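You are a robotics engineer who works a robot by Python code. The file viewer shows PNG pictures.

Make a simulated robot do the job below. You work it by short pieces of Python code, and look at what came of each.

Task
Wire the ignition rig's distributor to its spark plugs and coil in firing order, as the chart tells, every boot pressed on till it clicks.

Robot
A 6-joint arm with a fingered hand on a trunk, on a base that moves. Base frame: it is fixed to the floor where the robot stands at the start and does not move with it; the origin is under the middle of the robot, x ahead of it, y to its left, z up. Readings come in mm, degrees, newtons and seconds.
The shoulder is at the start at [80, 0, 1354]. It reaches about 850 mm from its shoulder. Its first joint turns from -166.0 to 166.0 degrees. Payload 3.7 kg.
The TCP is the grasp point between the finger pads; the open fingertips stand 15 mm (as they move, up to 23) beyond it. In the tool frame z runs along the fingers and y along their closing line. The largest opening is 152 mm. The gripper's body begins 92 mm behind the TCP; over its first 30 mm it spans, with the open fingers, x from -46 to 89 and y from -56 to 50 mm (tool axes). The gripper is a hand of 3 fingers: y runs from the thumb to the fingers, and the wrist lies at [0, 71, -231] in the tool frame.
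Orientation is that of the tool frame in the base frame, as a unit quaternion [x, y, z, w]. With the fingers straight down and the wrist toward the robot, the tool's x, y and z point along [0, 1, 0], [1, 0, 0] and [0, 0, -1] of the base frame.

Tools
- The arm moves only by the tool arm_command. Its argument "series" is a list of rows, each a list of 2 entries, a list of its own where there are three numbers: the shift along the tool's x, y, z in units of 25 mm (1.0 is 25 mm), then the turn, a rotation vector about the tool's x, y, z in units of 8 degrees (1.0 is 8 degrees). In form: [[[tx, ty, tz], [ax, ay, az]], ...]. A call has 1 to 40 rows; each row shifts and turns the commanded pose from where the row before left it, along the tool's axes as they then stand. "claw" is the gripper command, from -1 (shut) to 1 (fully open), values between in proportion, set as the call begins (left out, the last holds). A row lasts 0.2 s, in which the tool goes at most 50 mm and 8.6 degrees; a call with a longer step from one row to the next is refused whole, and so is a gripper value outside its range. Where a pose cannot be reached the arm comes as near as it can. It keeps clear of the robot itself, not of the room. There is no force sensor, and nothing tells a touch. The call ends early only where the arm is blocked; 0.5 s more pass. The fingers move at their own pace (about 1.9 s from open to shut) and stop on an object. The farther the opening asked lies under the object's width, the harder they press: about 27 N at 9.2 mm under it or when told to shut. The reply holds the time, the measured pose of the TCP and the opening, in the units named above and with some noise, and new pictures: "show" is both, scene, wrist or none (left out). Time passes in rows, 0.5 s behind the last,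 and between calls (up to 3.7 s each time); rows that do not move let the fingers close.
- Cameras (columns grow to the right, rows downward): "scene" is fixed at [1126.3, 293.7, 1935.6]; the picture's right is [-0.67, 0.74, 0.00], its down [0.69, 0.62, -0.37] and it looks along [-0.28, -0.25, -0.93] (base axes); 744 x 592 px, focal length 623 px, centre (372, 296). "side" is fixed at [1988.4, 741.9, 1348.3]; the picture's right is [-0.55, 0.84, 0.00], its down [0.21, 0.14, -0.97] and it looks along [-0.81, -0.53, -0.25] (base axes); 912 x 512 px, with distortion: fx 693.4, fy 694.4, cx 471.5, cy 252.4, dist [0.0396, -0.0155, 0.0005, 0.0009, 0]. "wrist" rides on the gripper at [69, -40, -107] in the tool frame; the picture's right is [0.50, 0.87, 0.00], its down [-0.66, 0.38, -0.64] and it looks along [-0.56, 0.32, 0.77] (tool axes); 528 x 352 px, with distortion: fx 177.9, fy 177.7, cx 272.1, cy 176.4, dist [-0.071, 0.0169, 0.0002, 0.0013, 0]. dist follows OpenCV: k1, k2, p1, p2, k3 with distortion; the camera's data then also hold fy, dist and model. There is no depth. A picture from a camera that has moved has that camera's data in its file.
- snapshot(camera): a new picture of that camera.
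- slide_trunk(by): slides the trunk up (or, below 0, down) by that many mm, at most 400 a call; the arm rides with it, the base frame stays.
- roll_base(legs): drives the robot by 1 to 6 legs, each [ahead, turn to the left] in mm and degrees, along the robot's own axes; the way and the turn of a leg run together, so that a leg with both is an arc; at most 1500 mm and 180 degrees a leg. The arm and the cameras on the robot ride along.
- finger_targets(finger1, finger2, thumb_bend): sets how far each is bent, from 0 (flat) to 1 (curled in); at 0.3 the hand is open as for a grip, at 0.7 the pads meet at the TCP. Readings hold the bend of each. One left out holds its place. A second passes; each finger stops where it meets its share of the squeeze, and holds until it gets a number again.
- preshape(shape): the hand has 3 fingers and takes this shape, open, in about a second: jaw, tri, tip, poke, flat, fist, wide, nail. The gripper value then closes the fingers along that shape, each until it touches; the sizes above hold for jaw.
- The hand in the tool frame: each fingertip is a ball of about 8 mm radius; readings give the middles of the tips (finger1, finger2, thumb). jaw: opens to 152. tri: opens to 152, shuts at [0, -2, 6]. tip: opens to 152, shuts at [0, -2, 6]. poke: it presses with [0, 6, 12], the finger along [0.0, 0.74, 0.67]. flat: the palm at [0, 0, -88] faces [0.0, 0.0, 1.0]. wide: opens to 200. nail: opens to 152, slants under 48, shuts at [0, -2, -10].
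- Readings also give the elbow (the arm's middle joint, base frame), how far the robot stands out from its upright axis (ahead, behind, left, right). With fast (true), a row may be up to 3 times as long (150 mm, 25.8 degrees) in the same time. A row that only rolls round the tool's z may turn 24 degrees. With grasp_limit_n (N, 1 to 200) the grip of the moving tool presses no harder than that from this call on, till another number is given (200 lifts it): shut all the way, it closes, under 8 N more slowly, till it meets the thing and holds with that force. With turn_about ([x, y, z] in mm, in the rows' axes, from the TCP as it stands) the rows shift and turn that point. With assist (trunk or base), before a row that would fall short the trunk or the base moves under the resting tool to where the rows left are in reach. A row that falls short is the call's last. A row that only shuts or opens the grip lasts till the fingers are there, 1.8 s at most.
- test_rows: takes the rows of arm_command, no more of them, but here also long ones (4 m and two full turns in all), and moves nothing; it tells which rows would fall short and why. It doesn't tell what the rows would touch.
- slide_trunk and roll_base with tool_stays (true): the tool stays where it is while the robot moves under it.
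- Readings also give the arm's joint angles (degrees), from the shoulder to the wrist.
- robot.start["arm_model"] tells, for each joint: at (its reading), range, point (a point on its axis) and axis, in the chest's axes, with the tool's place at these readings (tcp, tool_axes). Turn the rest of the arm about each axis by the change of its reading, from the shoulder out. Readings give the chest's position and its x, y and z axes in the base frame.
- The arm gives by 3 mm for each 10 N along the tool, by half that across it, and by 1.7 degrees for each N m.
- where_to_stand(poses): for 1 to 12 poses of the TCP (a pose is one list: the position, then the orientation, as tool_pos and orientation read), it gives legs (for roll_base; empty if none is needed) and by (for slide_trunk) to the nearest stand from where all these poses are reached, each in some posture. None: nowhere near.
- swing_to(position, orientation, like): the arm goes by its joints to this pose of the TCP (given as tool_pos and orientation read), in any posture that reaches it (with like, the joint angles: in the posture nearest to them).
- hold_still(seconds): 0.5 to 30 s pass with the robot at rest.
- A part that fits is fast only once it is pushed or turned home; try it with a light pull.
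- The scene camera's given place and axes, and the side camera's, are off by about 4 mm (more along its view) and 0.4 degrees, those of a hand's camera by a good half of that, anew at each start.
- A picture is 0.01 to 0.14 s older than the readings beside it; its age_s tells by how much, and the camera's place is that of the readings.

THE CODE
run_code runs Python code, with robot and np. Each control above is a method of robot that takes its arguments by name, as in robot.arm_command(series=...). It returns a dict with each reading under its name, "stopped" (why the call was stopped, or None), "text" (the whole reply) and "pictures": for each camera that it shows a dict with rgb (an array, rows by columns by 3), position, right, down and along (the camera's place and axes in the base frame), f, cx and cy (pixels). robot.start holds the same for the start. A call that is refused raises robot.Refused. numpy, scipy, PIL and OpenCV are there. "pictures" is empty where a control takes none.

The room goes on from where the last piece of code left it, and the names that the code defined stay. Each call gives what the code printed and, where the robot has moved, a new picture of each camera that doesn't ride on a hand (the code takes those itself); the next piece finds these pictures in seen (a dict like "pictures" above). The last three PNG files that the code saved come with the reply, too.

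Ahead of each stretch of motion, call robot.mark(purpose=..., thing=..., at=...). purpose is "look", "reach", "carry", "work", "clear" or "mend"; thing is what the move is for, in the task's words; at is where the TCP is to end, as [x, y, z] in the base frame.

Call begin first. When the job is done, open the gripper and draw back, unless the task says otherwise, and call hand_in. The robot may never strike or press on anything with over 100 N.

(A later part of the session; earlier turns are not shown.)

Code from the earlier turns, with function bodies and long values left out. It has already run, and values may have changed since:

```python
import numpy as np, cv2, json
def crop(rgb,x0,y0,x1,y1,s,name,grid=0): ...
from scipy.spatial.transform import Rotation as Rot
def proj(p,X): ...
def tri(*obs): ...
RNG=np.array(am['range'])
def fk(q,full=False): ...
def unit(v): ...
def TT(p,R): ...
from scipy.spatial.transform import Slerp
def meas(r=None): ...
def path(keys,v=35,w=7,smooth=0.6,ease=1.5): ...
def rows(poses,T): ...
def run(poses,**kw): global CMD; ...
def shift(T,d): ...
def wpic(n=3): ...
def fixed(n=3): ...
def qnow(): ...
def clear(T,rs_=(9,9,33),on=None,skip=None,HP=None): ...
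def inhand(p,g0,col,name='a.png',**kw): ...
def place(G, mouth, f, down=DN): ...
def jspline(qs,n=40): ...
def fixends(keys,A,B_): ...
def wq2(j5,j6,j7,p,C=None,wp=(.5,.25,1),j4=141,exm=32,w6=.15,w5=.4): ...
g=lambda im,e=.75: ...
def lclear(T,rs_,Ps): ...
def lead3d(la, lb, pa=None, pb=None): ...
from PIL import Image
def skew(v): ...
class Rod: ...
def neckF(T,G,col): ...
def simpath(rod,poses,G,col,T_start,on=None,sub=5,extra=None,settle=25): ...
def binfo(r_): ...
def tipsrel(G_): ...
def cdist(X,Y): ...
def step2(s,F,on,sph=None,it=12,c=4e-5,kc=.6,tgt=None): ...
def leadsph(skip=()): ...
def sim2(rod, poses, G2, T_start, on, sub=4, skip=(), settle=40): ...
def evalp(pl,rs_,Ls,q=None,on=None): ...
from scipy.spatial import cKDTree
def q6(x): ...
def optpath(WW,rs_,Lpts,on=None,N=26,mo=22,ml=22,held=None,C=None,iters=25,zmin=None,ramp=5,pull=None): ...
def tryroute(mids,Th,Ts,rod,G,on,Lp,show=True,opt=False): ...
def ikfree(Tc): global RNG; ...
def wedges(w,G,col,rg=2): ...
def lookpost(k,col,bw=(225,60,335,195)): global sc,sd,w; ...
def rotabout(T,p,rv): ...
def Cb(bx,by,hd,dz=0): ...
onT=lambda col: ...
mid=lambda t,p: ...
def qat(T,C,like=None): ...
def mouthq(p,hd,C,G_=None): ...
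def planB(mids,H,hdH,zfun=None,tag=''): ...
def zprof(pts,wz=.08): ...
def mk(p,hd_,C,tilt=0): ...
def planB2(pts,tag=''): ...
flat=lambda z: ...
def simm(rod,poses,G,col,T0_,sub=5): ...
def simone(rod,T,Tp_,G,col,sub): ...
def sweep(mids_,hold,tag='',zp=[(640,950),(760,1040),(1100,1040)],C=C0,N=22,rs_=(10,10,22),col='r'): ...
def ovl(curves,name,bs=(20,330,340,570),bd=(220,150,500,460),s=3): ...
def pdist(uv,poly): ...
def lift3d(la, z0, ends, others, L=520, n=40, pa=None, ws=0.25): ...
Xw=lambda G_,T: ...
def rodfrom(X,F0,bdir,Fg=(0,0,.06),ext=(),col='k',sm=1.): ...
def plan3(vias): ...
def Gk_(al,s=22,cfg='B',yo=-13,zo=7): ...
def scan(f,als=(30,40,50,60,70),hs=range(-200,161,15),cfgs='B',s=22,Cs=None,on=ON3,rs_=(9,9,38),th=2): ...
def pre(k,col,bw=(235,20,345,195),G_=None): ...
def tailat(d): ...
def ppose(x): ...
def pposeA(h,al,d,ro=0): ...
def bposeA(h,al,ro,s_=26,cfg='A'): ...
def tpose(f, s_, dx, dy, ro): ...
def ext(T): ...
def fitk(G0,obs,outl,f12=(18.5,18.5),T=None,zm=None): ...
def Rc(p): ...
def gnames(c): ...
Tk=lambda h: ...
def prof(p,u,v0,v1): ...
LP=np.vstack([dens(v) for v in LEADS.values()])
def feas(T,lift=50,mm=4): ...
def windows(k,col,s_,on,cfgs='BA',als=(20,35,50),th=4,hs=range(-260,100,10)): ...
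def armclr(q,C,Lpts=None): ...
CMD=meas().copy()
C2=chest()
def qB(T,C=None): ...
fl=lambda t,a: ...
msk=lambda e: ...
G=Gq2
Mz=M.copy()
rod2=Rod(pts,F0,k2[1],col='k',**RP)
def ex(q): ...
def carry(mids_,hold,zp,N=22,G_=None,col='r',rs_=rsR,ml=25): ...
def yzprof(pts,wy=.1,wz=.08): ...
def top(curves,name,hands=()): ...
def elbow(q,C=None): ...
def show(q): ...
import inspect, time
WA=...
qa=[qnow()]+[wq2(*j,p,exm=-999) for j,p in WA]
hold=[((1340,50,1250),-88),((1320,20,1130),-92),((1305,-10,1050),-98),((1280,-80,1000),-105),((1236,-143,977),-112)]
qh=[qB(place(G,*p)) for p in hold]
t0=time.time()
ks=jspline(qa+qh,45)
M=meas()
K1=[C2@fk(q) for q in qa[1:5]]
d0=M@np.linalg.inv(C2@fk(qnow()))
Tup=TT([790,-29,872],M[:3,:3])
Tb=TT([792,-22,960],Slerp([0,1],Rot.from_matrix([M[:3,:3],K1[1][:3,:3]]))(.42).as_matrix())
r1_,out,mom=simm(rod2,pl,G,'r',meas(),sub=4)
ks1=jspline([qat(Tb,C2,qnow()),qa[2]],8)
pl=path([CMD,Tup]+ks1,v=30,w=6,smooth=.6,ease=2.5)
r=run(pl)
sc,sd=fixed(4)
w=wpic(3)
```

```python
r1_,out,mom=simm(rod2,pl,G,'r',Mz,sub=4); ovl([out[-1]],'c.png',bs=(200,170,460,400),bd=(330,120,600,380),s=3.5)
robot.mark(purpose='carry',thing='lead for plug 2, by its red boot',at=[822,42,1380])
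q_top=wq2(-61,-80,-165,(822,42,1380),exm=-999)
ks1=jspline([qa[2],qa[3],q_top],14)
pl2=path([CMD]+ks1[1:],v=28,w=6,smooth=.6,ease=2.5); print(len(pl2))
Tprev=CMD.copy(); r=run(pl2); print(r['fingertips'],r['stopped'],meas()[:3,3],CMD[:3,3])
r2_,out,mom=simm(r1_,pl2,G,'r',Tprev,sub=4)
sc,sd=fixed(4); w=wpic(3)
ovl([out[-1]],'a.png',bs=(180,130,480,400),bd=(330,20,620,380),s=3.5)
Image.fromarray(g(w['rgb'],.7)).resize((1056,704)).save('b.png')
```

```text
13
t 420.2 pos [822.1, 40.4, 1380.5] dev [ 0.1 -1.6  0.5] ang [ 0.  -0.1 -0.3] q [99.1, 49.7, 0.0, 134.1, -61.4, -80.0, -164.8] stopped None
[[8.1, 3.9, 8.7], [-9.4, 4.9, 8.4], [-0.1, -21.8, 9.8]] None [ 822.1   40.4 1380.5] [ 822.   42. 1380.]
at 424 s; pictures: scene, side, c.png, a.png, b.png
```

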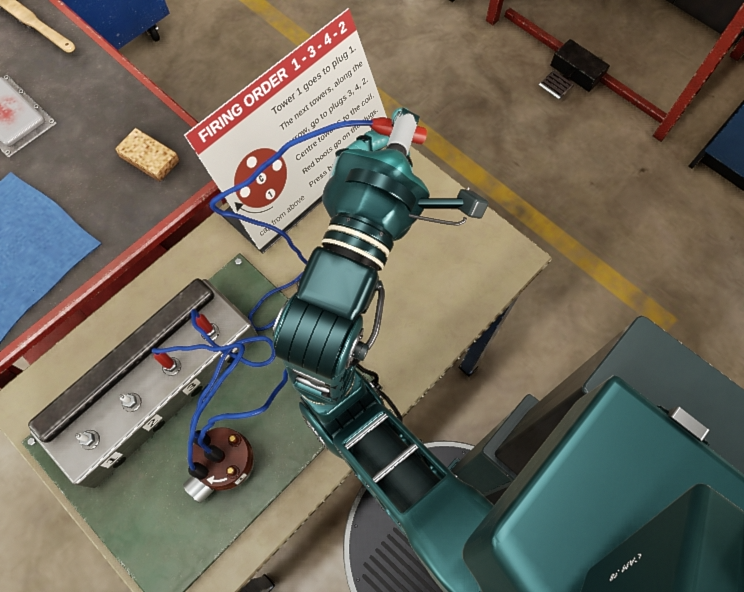

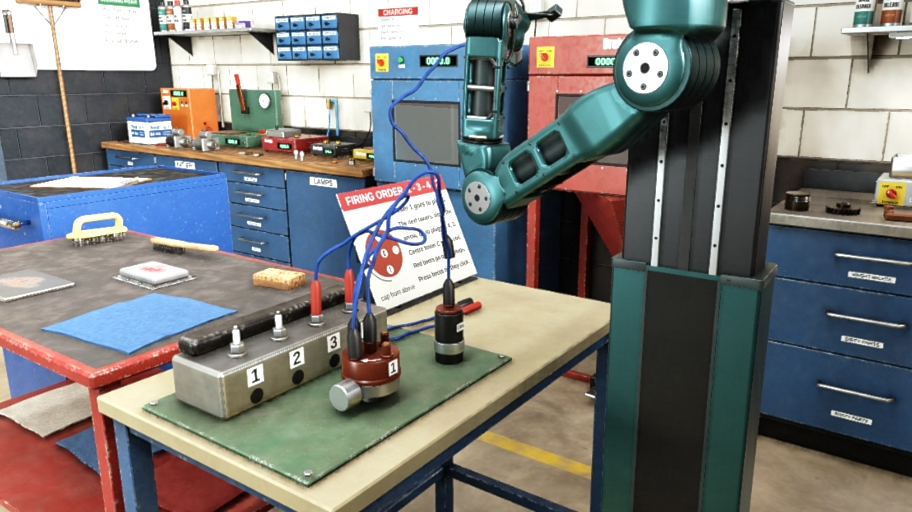

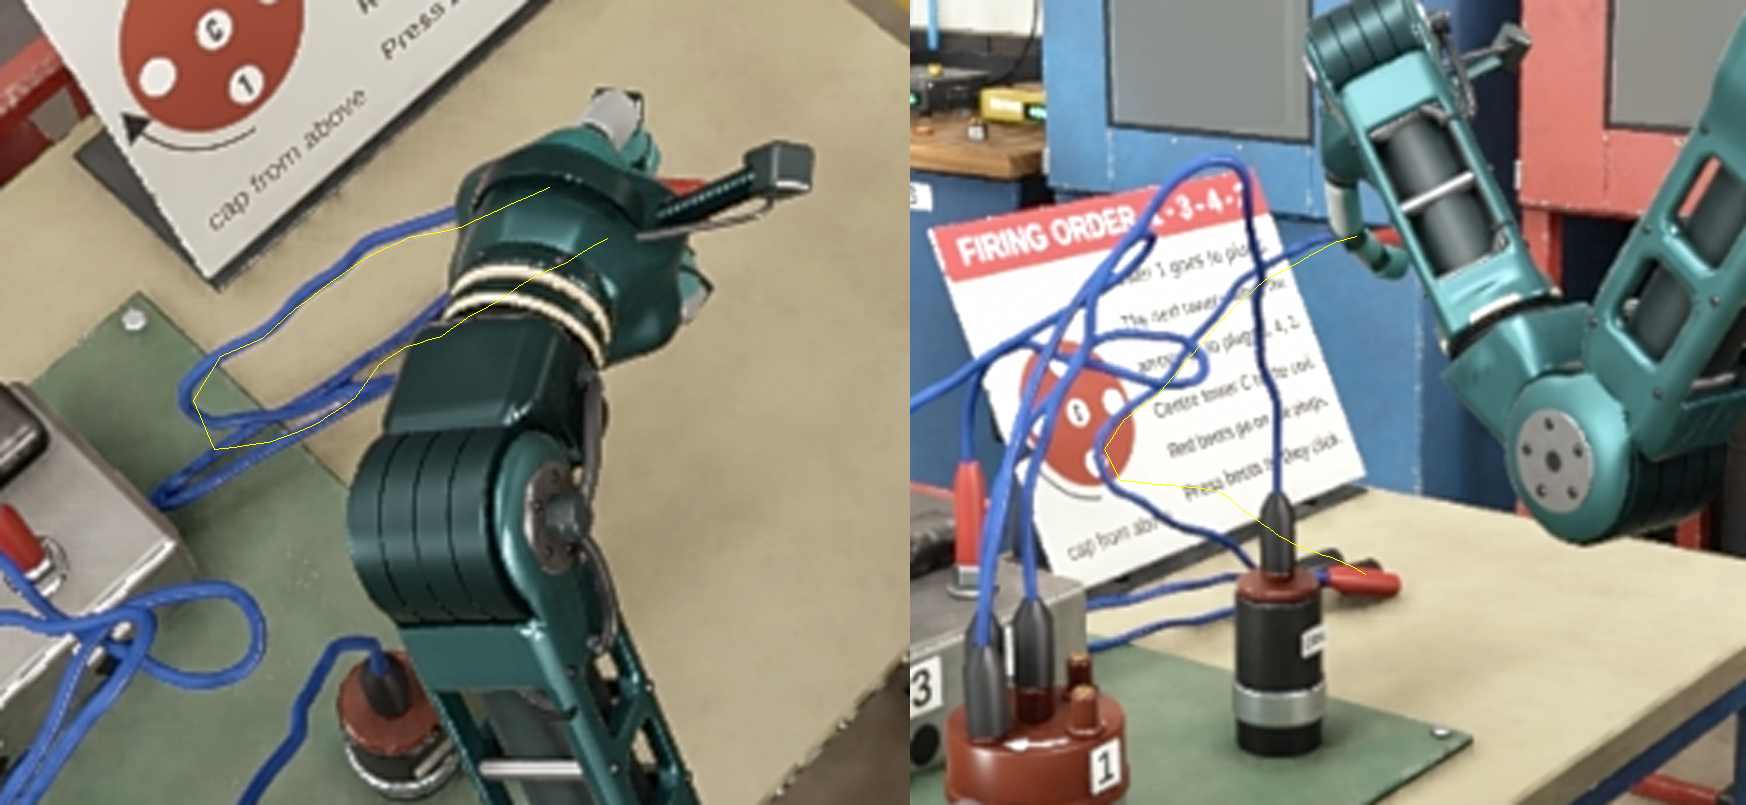

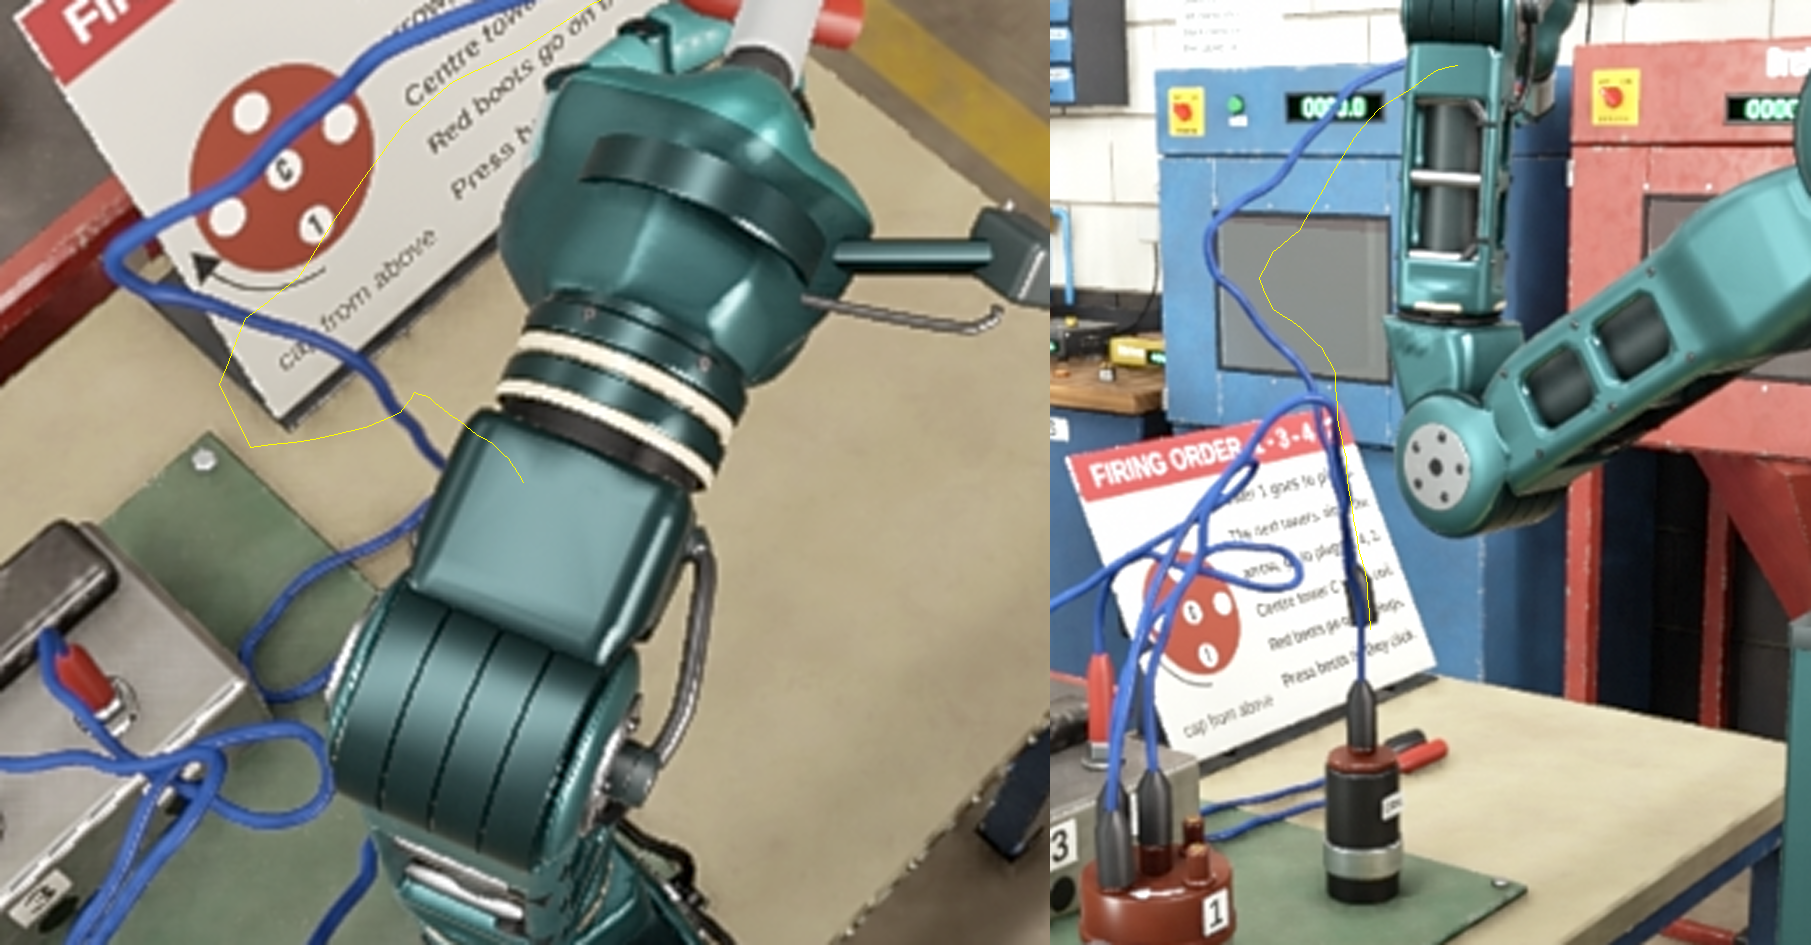

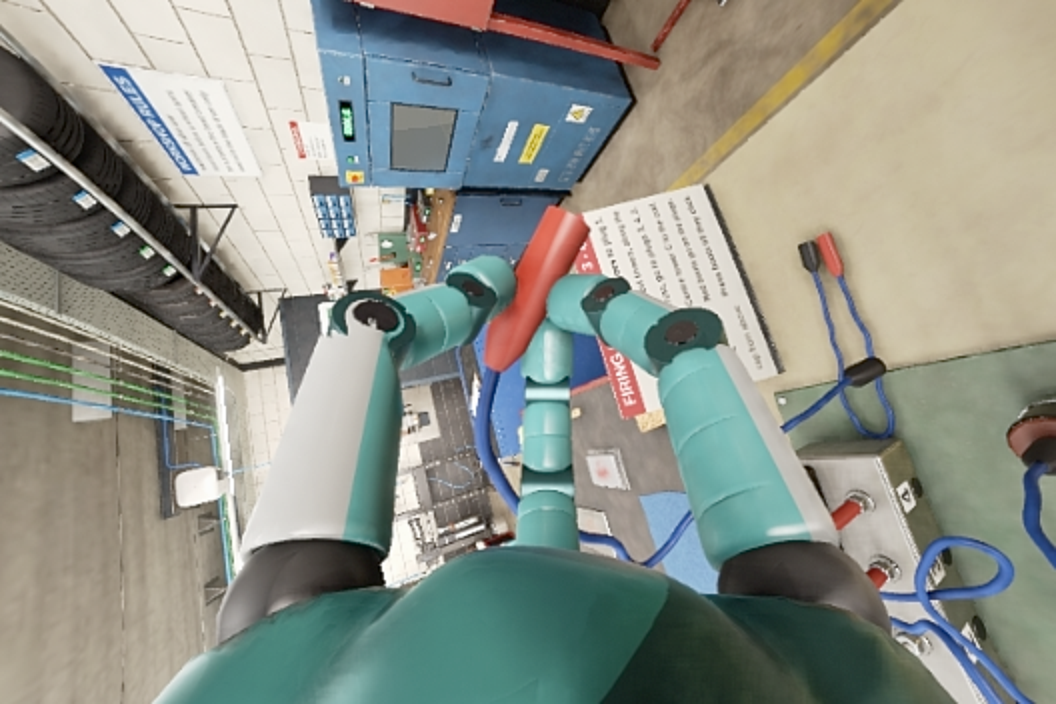

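```python
sc,sd=fixed(5)
crop(g(sc['rgb'],.8),195,100,405,290,7,'a.png',10); crop(g(sd['rgb'],.8),370,25,500,275,6,'b.png',10)
w=wpic(4); G_old=G; Gq=inhand(w,G,'r',name='c.png'); tipsrel(Gq)
```

```text
mouth in tool [31.1 -9.9 27. ] axis [85.9  4.2 51. ] tilt 30.7 tips s [28.5 43.7 36.1] dist [15.6 17.4 10.4] h [-4.3  4.3  1.5]
G [31.1 -9.9 27. ] [85.9  4.2 51. ] s [28.5 43.7 36.1] h [-4.3  4.3  1.5] lat [ 14.9  16.8 -10.3]
at 424 s; pictures: a.png, b.png, c.png
```

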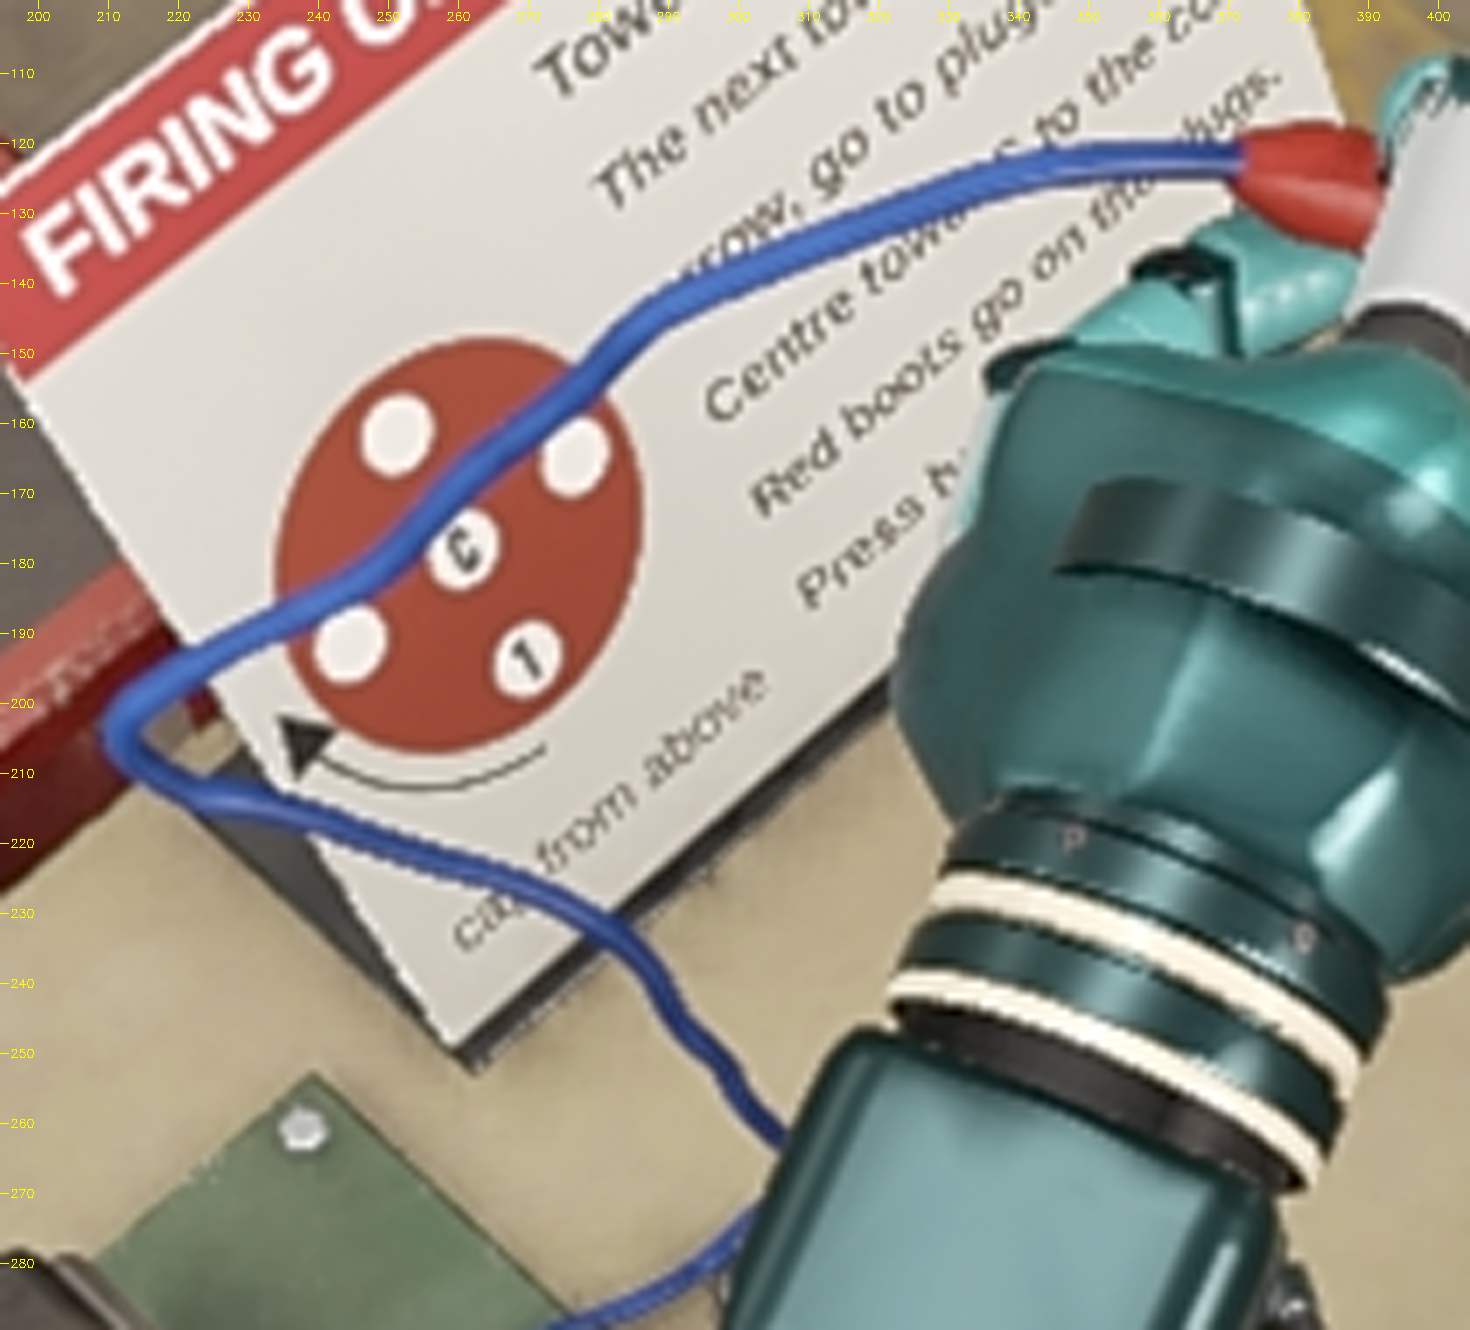

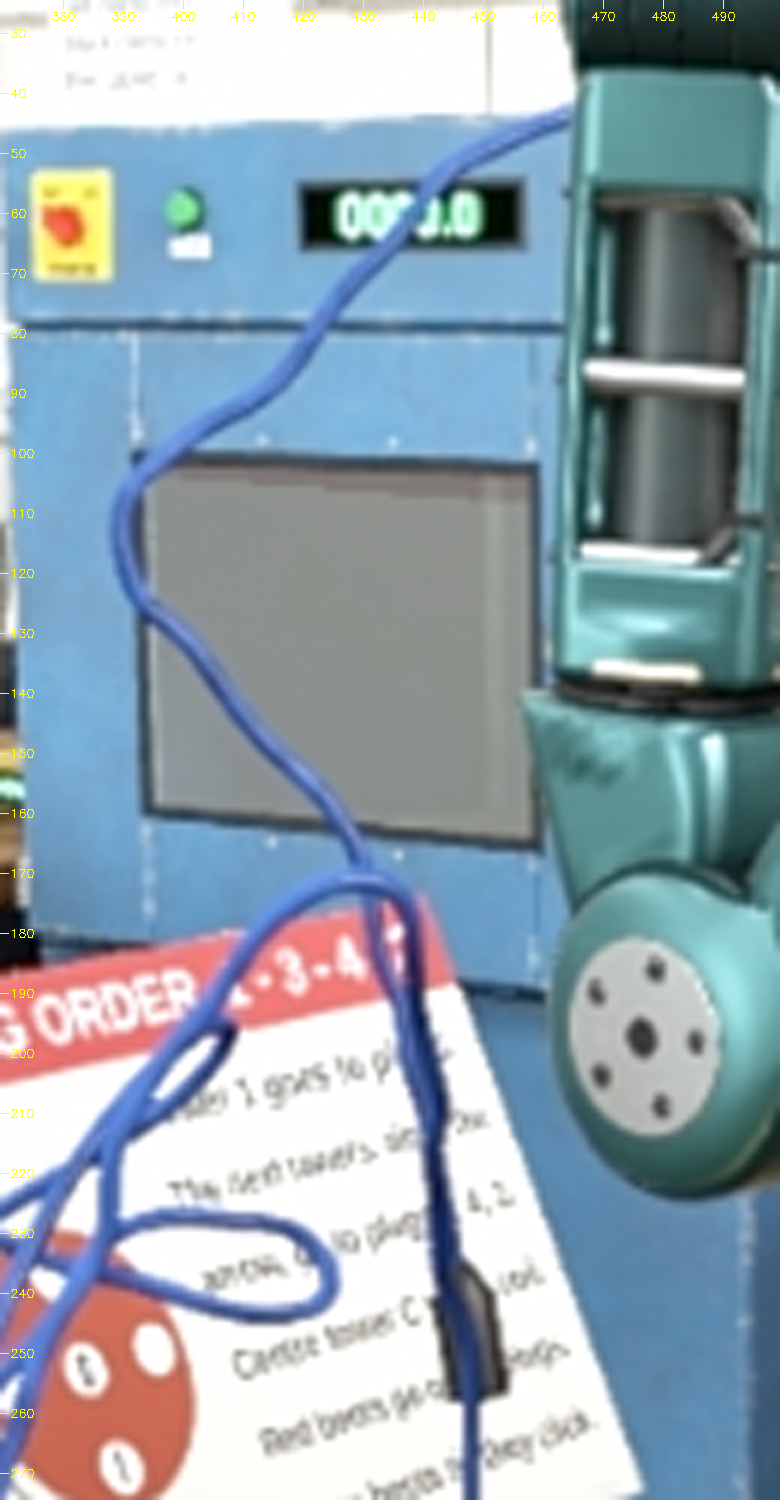

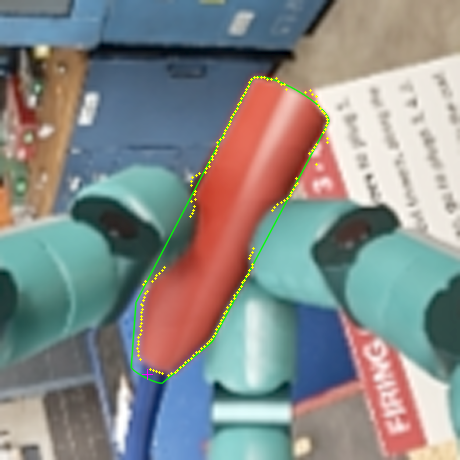

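```python
crop(g(sc['rgb'],.8),360,100,440,160,14,'b.png',5)
la=[(358,122),(345,123),(330,128),(310,135),(290,143),(278,155),(262,167),(250,180),(235,188),(220,195),(212,203),(215,210),(224,214),(240,217),(255,222),(272,227),(284,235),(290,244),(297,251),(301,258),(306,263)]
lb=[(464,44),(455,47),(446,52),(440,59),(432,67),(424,77),(416,88),(405,95),(396,101),(391,107),(390,115),(393,124),(400,130),(408,141),(416,150),(424,158),(429,167),(431,177),(434,186),(438,198),(440,210)]
Xh=lead3d(la,lb)
M=meas(); 
print('neck',tri((sd,(445.5,234)),(w,(423,189.5)))); print('mouth',tri((sd,(449,257)),(w,(440,183))))
print(M[:3,:3]@(Gq[0]-Gq[1]*65.4)+M[:3,3],proj(sc,M[:3,:3]@(Gq[0]-Gq[1]*65.4)+M[:3,3]),proj(sc,M[:3,:3]@Gq[0]+M[:3,3]))
print(out[-1][::4].round().tolist(),out[-1][-1])
crop(g(w['rgb'],.7),380,160,460,230,12,'a.png',5)
```

```text
length 426 [[844, -5, 1396], [860, -8, 1397], [879, -18, 1393], [898, -36, 1376], [917, -51, 1352], [936, -67, 1322], [959, -86, 1304], [978, -98, 1277], [961, -89, 1241], [939, -76, 1210], [922, -58, 1178], [913, -44, 1123]]
neck (array([ 896.3,  -34.8, 1038.4]), [np.float64(1.018837626316953), np.float64(1.0188376263167147)])
mouth (array([896.5, -24.5, 992.2]), [np.float64(3.14657315789991), np.float64(3.1465731578998395)])
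[ 829.5   22.5 1401.8] [371.2 122.1] [421.1 133.7]
[[833.0, 16.0, 1398.0], [861.0, 1.0, 1385.0], [885.0, -18.0, 1367.0], [903.0, -31.0, 1341.0], [922.0, -40.0, 1313.0], [942.0, -47.0, 1286.0], [967.0, -55.0, 1265.0], [984.0, -42.0, 1241.0], [966.0, -29.0, 1221.0], [939.0, -26.0, 1198.0], [918.0, -35.0, 1173.0], [903.0, -43.0, 1143.0], [894.0, -43.0, 1110.0], [884.0, -46.0, 1077.0], [873.0, -48.0, 1044.0], [865.0, -46.0, 1013.0]] [858.3 -48.4 976.9]
at 424 s; pictures: b.png, a.png
```

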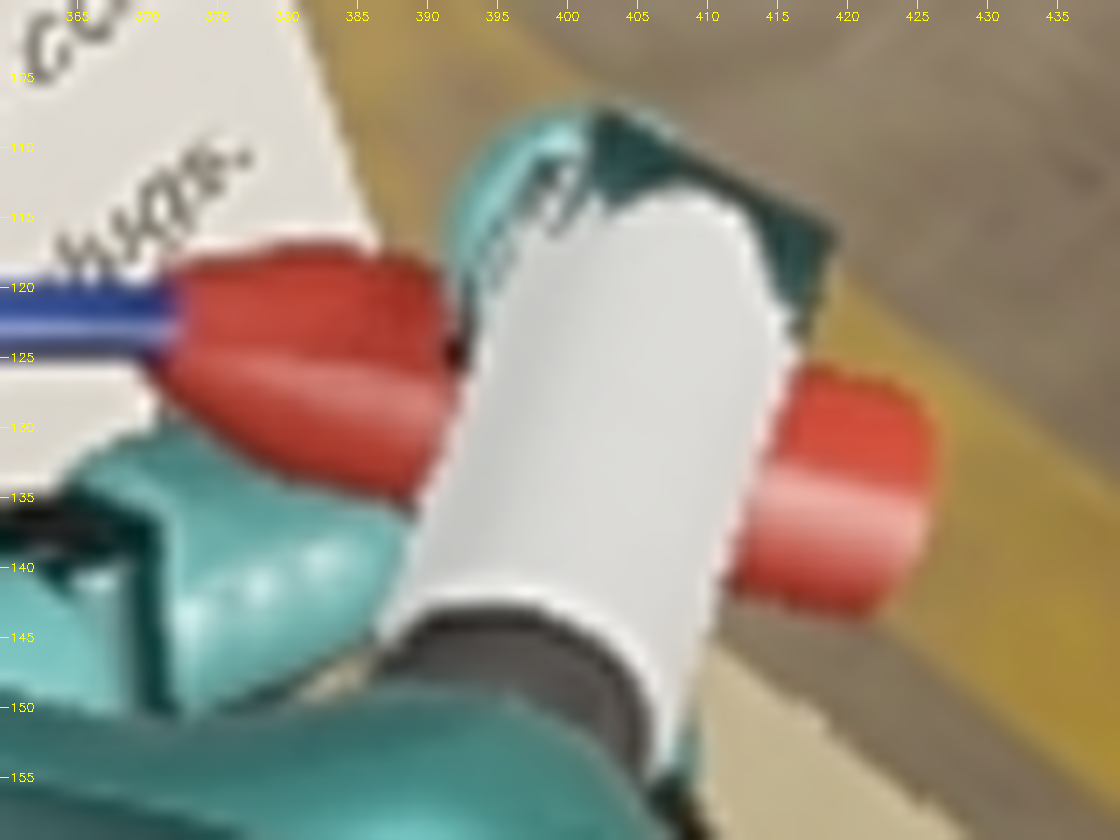

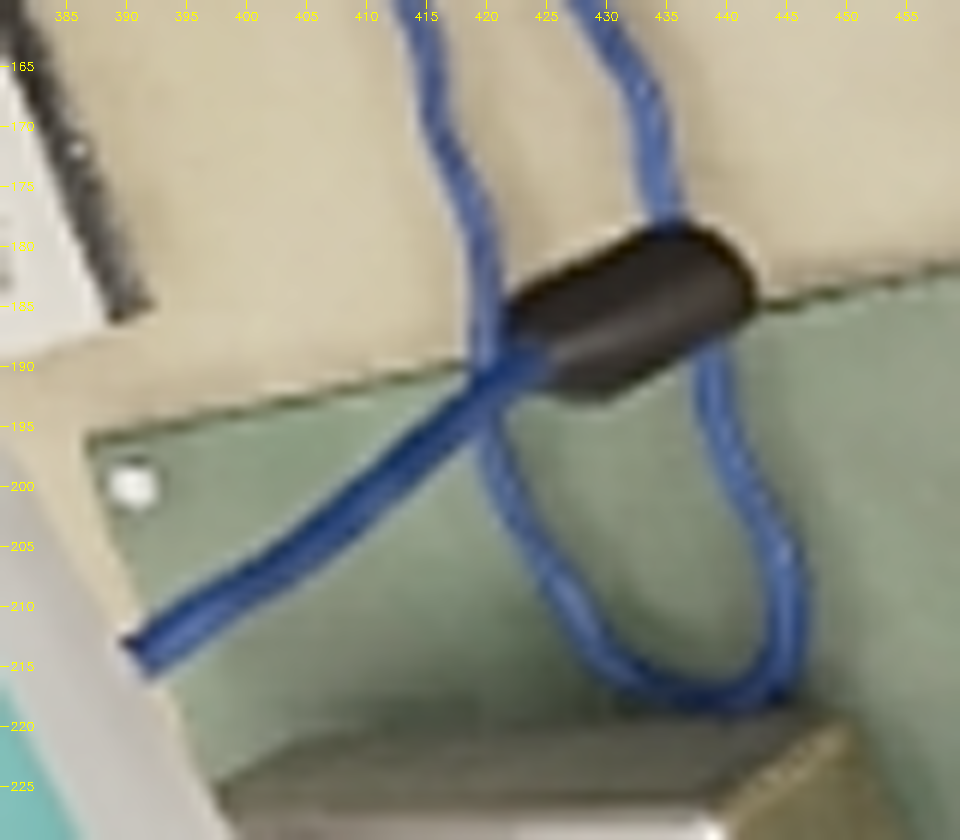

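```python
G=Gq; M=meas(); F0=neckF(M,G,'r'); nk=tri((sd,(445.5,234)),(w,(424,189.3)))[0]; mo=tri((sd,(449,257)),(w,(437,183.3)))[0]; print(nk,mo)
off=np.array([4,9,0])*np.linspace(1,0,len(Xh))[:,None]**3
X=np.vstack([F0[:3,3],(Xh+off)[3:-2],nk]); rodH=rodfrom(X,F0,unit(mo-nk),Fg=(0,0,0)); print(rodH.L)
rr,o=simpath(rodH,[M],G,'r',M,settle=20); print(np.abs(o[-1]-rodH.geo()[1]).max(), o[-1][-1])
rodH=rr
print(np.array([qB(place(G,*p)) for p in hold]).round())
def arc(WA_,hold_,n=40):
    qa_=[qnow()]+[wq2(*j,p,exm=-999) for j,p in WA_]; qh_=[qB(place(G,*p)) for p in hold_]
    return fixends(jspline(qa_+qh_,n),CMD,place(G,*hold_[-1])),qa_+qh_
WA=[((-72,-80,-165),(860,62,1510)),((-80,-80,-165),(950,70,1590)),((-85,-85,-165),(1070,80,1610)),((-85,-90,-158),(1190,85,1590)),((-85,-98,-145),(1270,85,1500)),((-86,-103,-120),(1290,75,1370))]
hold=[((1282,55,1240),-88),((1270,45,1130),-92),((1268,10,1060),-98),((1262,-70,1010),-105),((1236,-143,977),-112)]
ks,qq=arc(WA,hold,34)
for q in qq: show(q)
r_,out,mom=simm(rodH,ks,G,'r',CMD,sub=4)
for i,(T,X) in enumerate(zip(ks,out)):
    print(i,T[:3,3].round(),'tail',X[-1].round(),'dLP',cKDTree(LP).query(X)[0].min().round(),'mom',mom[i].round(),'hand',lclear(T,(10,10,22),LP),clear(T,(10,10,22)))
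print(binfo(r_))
top(out[2:18:2],'a.png'); top(out[19::2],'b.png')
```

```text
[ 896.7  -33.7 1038.4] [894.8 -27.8 992. ]
moments [35. 20.  7.  2. 12. 17. 11.  6.  3.  2.  0.]
507.5342373648436
7.44506678529433e-11 [898.2 -30.9 999.1]
[[  29.   50.    0.  116.  -97. -114.  -98.]
 [  34.   33.    0.  112.  -87. -114.  -76.]
 [  38.   29.    0.   99.  -81. -113.  -56.]
 [  46.   34.    0.   77.  -74. -109.  -39.]
 [  54.   44.    0.   55.  -70. -104.  -26.]]
[99, 50, 0, 134, -61, -80, -165] tcp [ 820.   41. 1381.] neck az -36 el 32 hand az -148 el -26 fing el -57 elbow [1038.  164. 1159.]
[91, 70, 0, 130, -72, -80, -165] tcp [ 857.   62. 1510.] neck az -30 el 41 hand az -145 el -18 fing el -51 elbow [1076.  111. 1268.]
[75, 85, 0, 125, -80, -80, -165] tcp [ 947.   70. 1590.] neck az -13 el 49 hand az -133 el -15 fing el -42 elbow [1173.  113. 1358.]
[54, 94, 0, 124, -85, -85, -165] tcp [1067.   80. 1611.] neck az 11 el 58 hand az -110 el -17 fing el -32 elbow [1284.  172. 1411.]
[38, 91, 0, 126, -85, -90, -158] tcp [1187.   85. 1591.] neck az 40 el 65 hand az -88 el -16 fing el -25 elbow [1352.  236. 1397.]
[32, 77, 0, 135, -85, -98, -145] tcp [1267.   85. 1501.] neck az 66 el 73 hand az -75 el -18 fing el -15 elbow [1371.  262. 1312.]
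[33, 54, 0, 141, -88, -104, -120] tcp [1288.   73. 1371.] neck az 107 el 79 hand az -75 el -19 fing el -2 elbow [1333.  284. 1182.]
[33, 45, 0, 129, -96, -112, -107] tcp [1291.   63. 1281.] neck az 178 el 90 hand az -88 el -31 fing el -2 elbow [1306.  298. 1138.]
[35, 28, 0, 126, -89, -114, -84] tcp [1279.   52. 1171.] neck az 177 el 90 hand az -92 el -31 fing el -2 elbow [1237.  335. 1067.]
[39, 24, 0, 111, -83, -114, -64] tcp [1278.   16. 1101.] neck az 177 el 90 hand az -98 el -31 fing el -2 elbow [1214.  337. 1055.]
[47, 31, 0, 85, -75, -109, -44] tcp [1273.  -66. 1051.] neck az 177 el 90 hand az -105 el -31 fing el -2 elbow [1224.  292. 1080.]
[54, 44, 0, 55, -70, -104, -26] tcp [1247. -140. 1018.] neck az 177 el 90 hand az -112 el -31 fing el -2 elbow [1235.  233. 1130.]
0 [ 822.   42. 1380.] tail [897. -31. 999.] dLP 121.0 mom [ -0. -34.   9.] hand 184.8 (373.6, 'coil', 'wrist')
1 [ 829.   50. 1433.] tail [ 898.  -24. 1046.] dLP 124.0 mom [ -1. -38.   6.] hand 220.4 (414.8, 'coil', 'wrist')
2 [ 845.   57. 1479.] tail [ 911.  -14. 1097.] dLP 121.0 mom [ -1. -38.   2.] hand 253.8 (454.2, 'coil', 'wrist')
3 [ 865.   64. 1518.] tail [ 934.   -3. 1142.] dLP 117.0 mom [ -2. -39.  -2.] hand 285.3 (488.3, 'coil', 'f1')
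4 [ 895.   67. 1551.] tail [ 966.    8. 1179.] dLP 115.0 mom [ -3. -39.  -5.] hand 316.6 (513.9, 'coil', 'f1')
5 [ 931.   69. 1578.] tail [1006.   22. 1211.] dLP 100.0 mom [ -3. -38.  -9.] hand 346.8 (535.9, 'coil', 'f1')
6 [ 968.   74. 1598.] tail [1049.   37. 1238.] dLP 94.0 mom [ -4. -37.  -9.] hand 373.9 (553.3, 'coil', 'f1')
7 [1010.   79. 1609.] tail [1094.   56. 1259.] dLP 75.0 mom [ -3. -36.  -9.] hand 375.7 (566.2, 'coil', 'f1')
8 [1057.   81. 1611.] tail [1142.   75. 1270.] dLP 76.0 mom [ -3. -35. -10.] hand 371.4 (573.1, 'coil', 'f1')
9 [1112.   79. 1604.] tail [1195.   95. 1274.] dLP 103.0 mom [ -3. -32. -11.] hand 362.8 (575.3, 'coil', 'f1')
10 [1168.   83. 1595.] tail [1246.  124. 1274.] dLP 146.0 mom [ -4. -28. -14.] hand 357.4 (567.1, 'C', 'f1')
11 [1205.   87. 1580.] tail [1278.  153. 1271.] dLP 179.0 mom [ -3. -25. -16.] hand 349.3 (552.3, 'C', 'f1')
12 [1240.   87. 1546.] tail [1298.  174. 1249.] dLP 198.0 mom [ -3. -24. -17.] hand 323.4 (521.4, 'C', 'f1')
13 [1266.   86. 1506.] tail [1320.  182. 1218.] dLP 214.0 mom [ -2. -23. -17.] hand 285.5 (486.4, 'C', 'f1')
14 [1280.   82. 1470.] tail [1327.  186. 1192.] dLP 220.0 mom [ -2. -21. -18.] hand 251.7 (454.1, 'C', 'f1')
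15 [1288.   77. 1432.] tail [1335.  182. 1158.] dLP 225.0 mom [ -2. -22. -18.] hand 217.1 (417.2, 'C', 'cam')
16 [1290.   75. 1394.] tail [1339.  177. 1125.] dLP 221.0 mom [ -2. -22. -18.] hand 187.4 (381.0, 'C', 'cam')
17 [1290.   73. 1363.] tail [1341.  172. 1098.] dLP 213.0 mom [ -2. -22. -17.] hand 167.7 (353.7, 'C', 'cam')
18 [1292.   69. 1328.] tail [1346.  164. 1073.] dLP 200.0 mom [ -2. -22. -17.] hand 159.7 (324.9, 'C', 'f1')
19 [1293.   65. 1293.] tail [1357.  149. 1045.] dLP 188.0 mom [ -2. -21. -17.] hand 148.4 (293.6, 'C', 'f1')
20 [1292.   61. 1262.] tail [1364.  138. 1016.] dLP 178.0 mom [ -2. -21. -17.] hand 128.6 (264.8, 'C', 'f1')
21 [1288.   58. 1222.] tail [1367.  129.  976.] dLP 160.0 mom [ -2. -21. -17.] hand 103.8 (225.4, 'C', 'th')
22 [1283.   56. 1185.] tail [1365.  124.  938.] dLP 140.0 mom [ -2. -21. -17.] hand 85.1 (188.2, 'C', 'th')
23 [1282.   49. 1164.] tail [1362.  118.  915.] dLP 130.0 mom [ -2. -21. -16.] hand 78.3 (167.4, 'C', 'th')
24 [1282.   38. 1142.] tail [1362.  108.  893.] dLP 124.0 mom [ -2. -21. -17.] hand 71.8 (145.7, 'C', 'th')
25 [1281.   24. 1115.] tail [1363.   93.  868.] dLP 115.0 mom [ -2. -21. -17.] hand 66.2 (120.6, 'C', 'th')
26 [1280.    9. 1091.] tail [1365.   75.  844.] dLP 102.0 mom [ -2. -21. -17.] hand 56.7 (99.3, 'T2', 'f1')
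27 [1279.  -12. 1075.] tail [1365.   69.  837.] dLP 97.0 mom [ -2. -21. -17.] hand 46.1 (88.2, 'T2', 'f1')
28 [1278.  -38. 1063.] tail [1366.   68.  837.] dLP 102.0 mom [ -2. -21. -18.] hand 39.0 (86.0, 'C', 'th')
29 [1276.  -62. 1052.] tail [1366.   66.  837.] dLP 112.0 mom [ -2. -21. -19.] hand 40.5 (68.4, 'T2', 'cam')
30 [1271.  -83. 1040.] tail [1366.   65.  837.] dLP 121.0 mom [ -2. -20. -18.] hand 41.4 (48.5, 'T2', 'cam')
31 [1265. -103. 1030.] tail [1366.   63.  837.] dLP 111.0 mom [ -1. -19. -18.] hand 27.0 (33.2, 'T2', 'cam')
32 [1258. -122. 1022.] tail [1366.   62.  837.] dLP 101.0 mom [ -1. -19. -18.] hand 19.6 (25.2, 'T2', 'cam')
33 [1249. -140. 1017.] tail [1366.   60.  837.] dLP 93.0 mom [ -1. -20. -18.] hand 20.8 (26.1, 'T2', 'cam')
mouth [1366.   62.  835.] az 88 el -49
at 424 s; pictures: a.png, b.png
```

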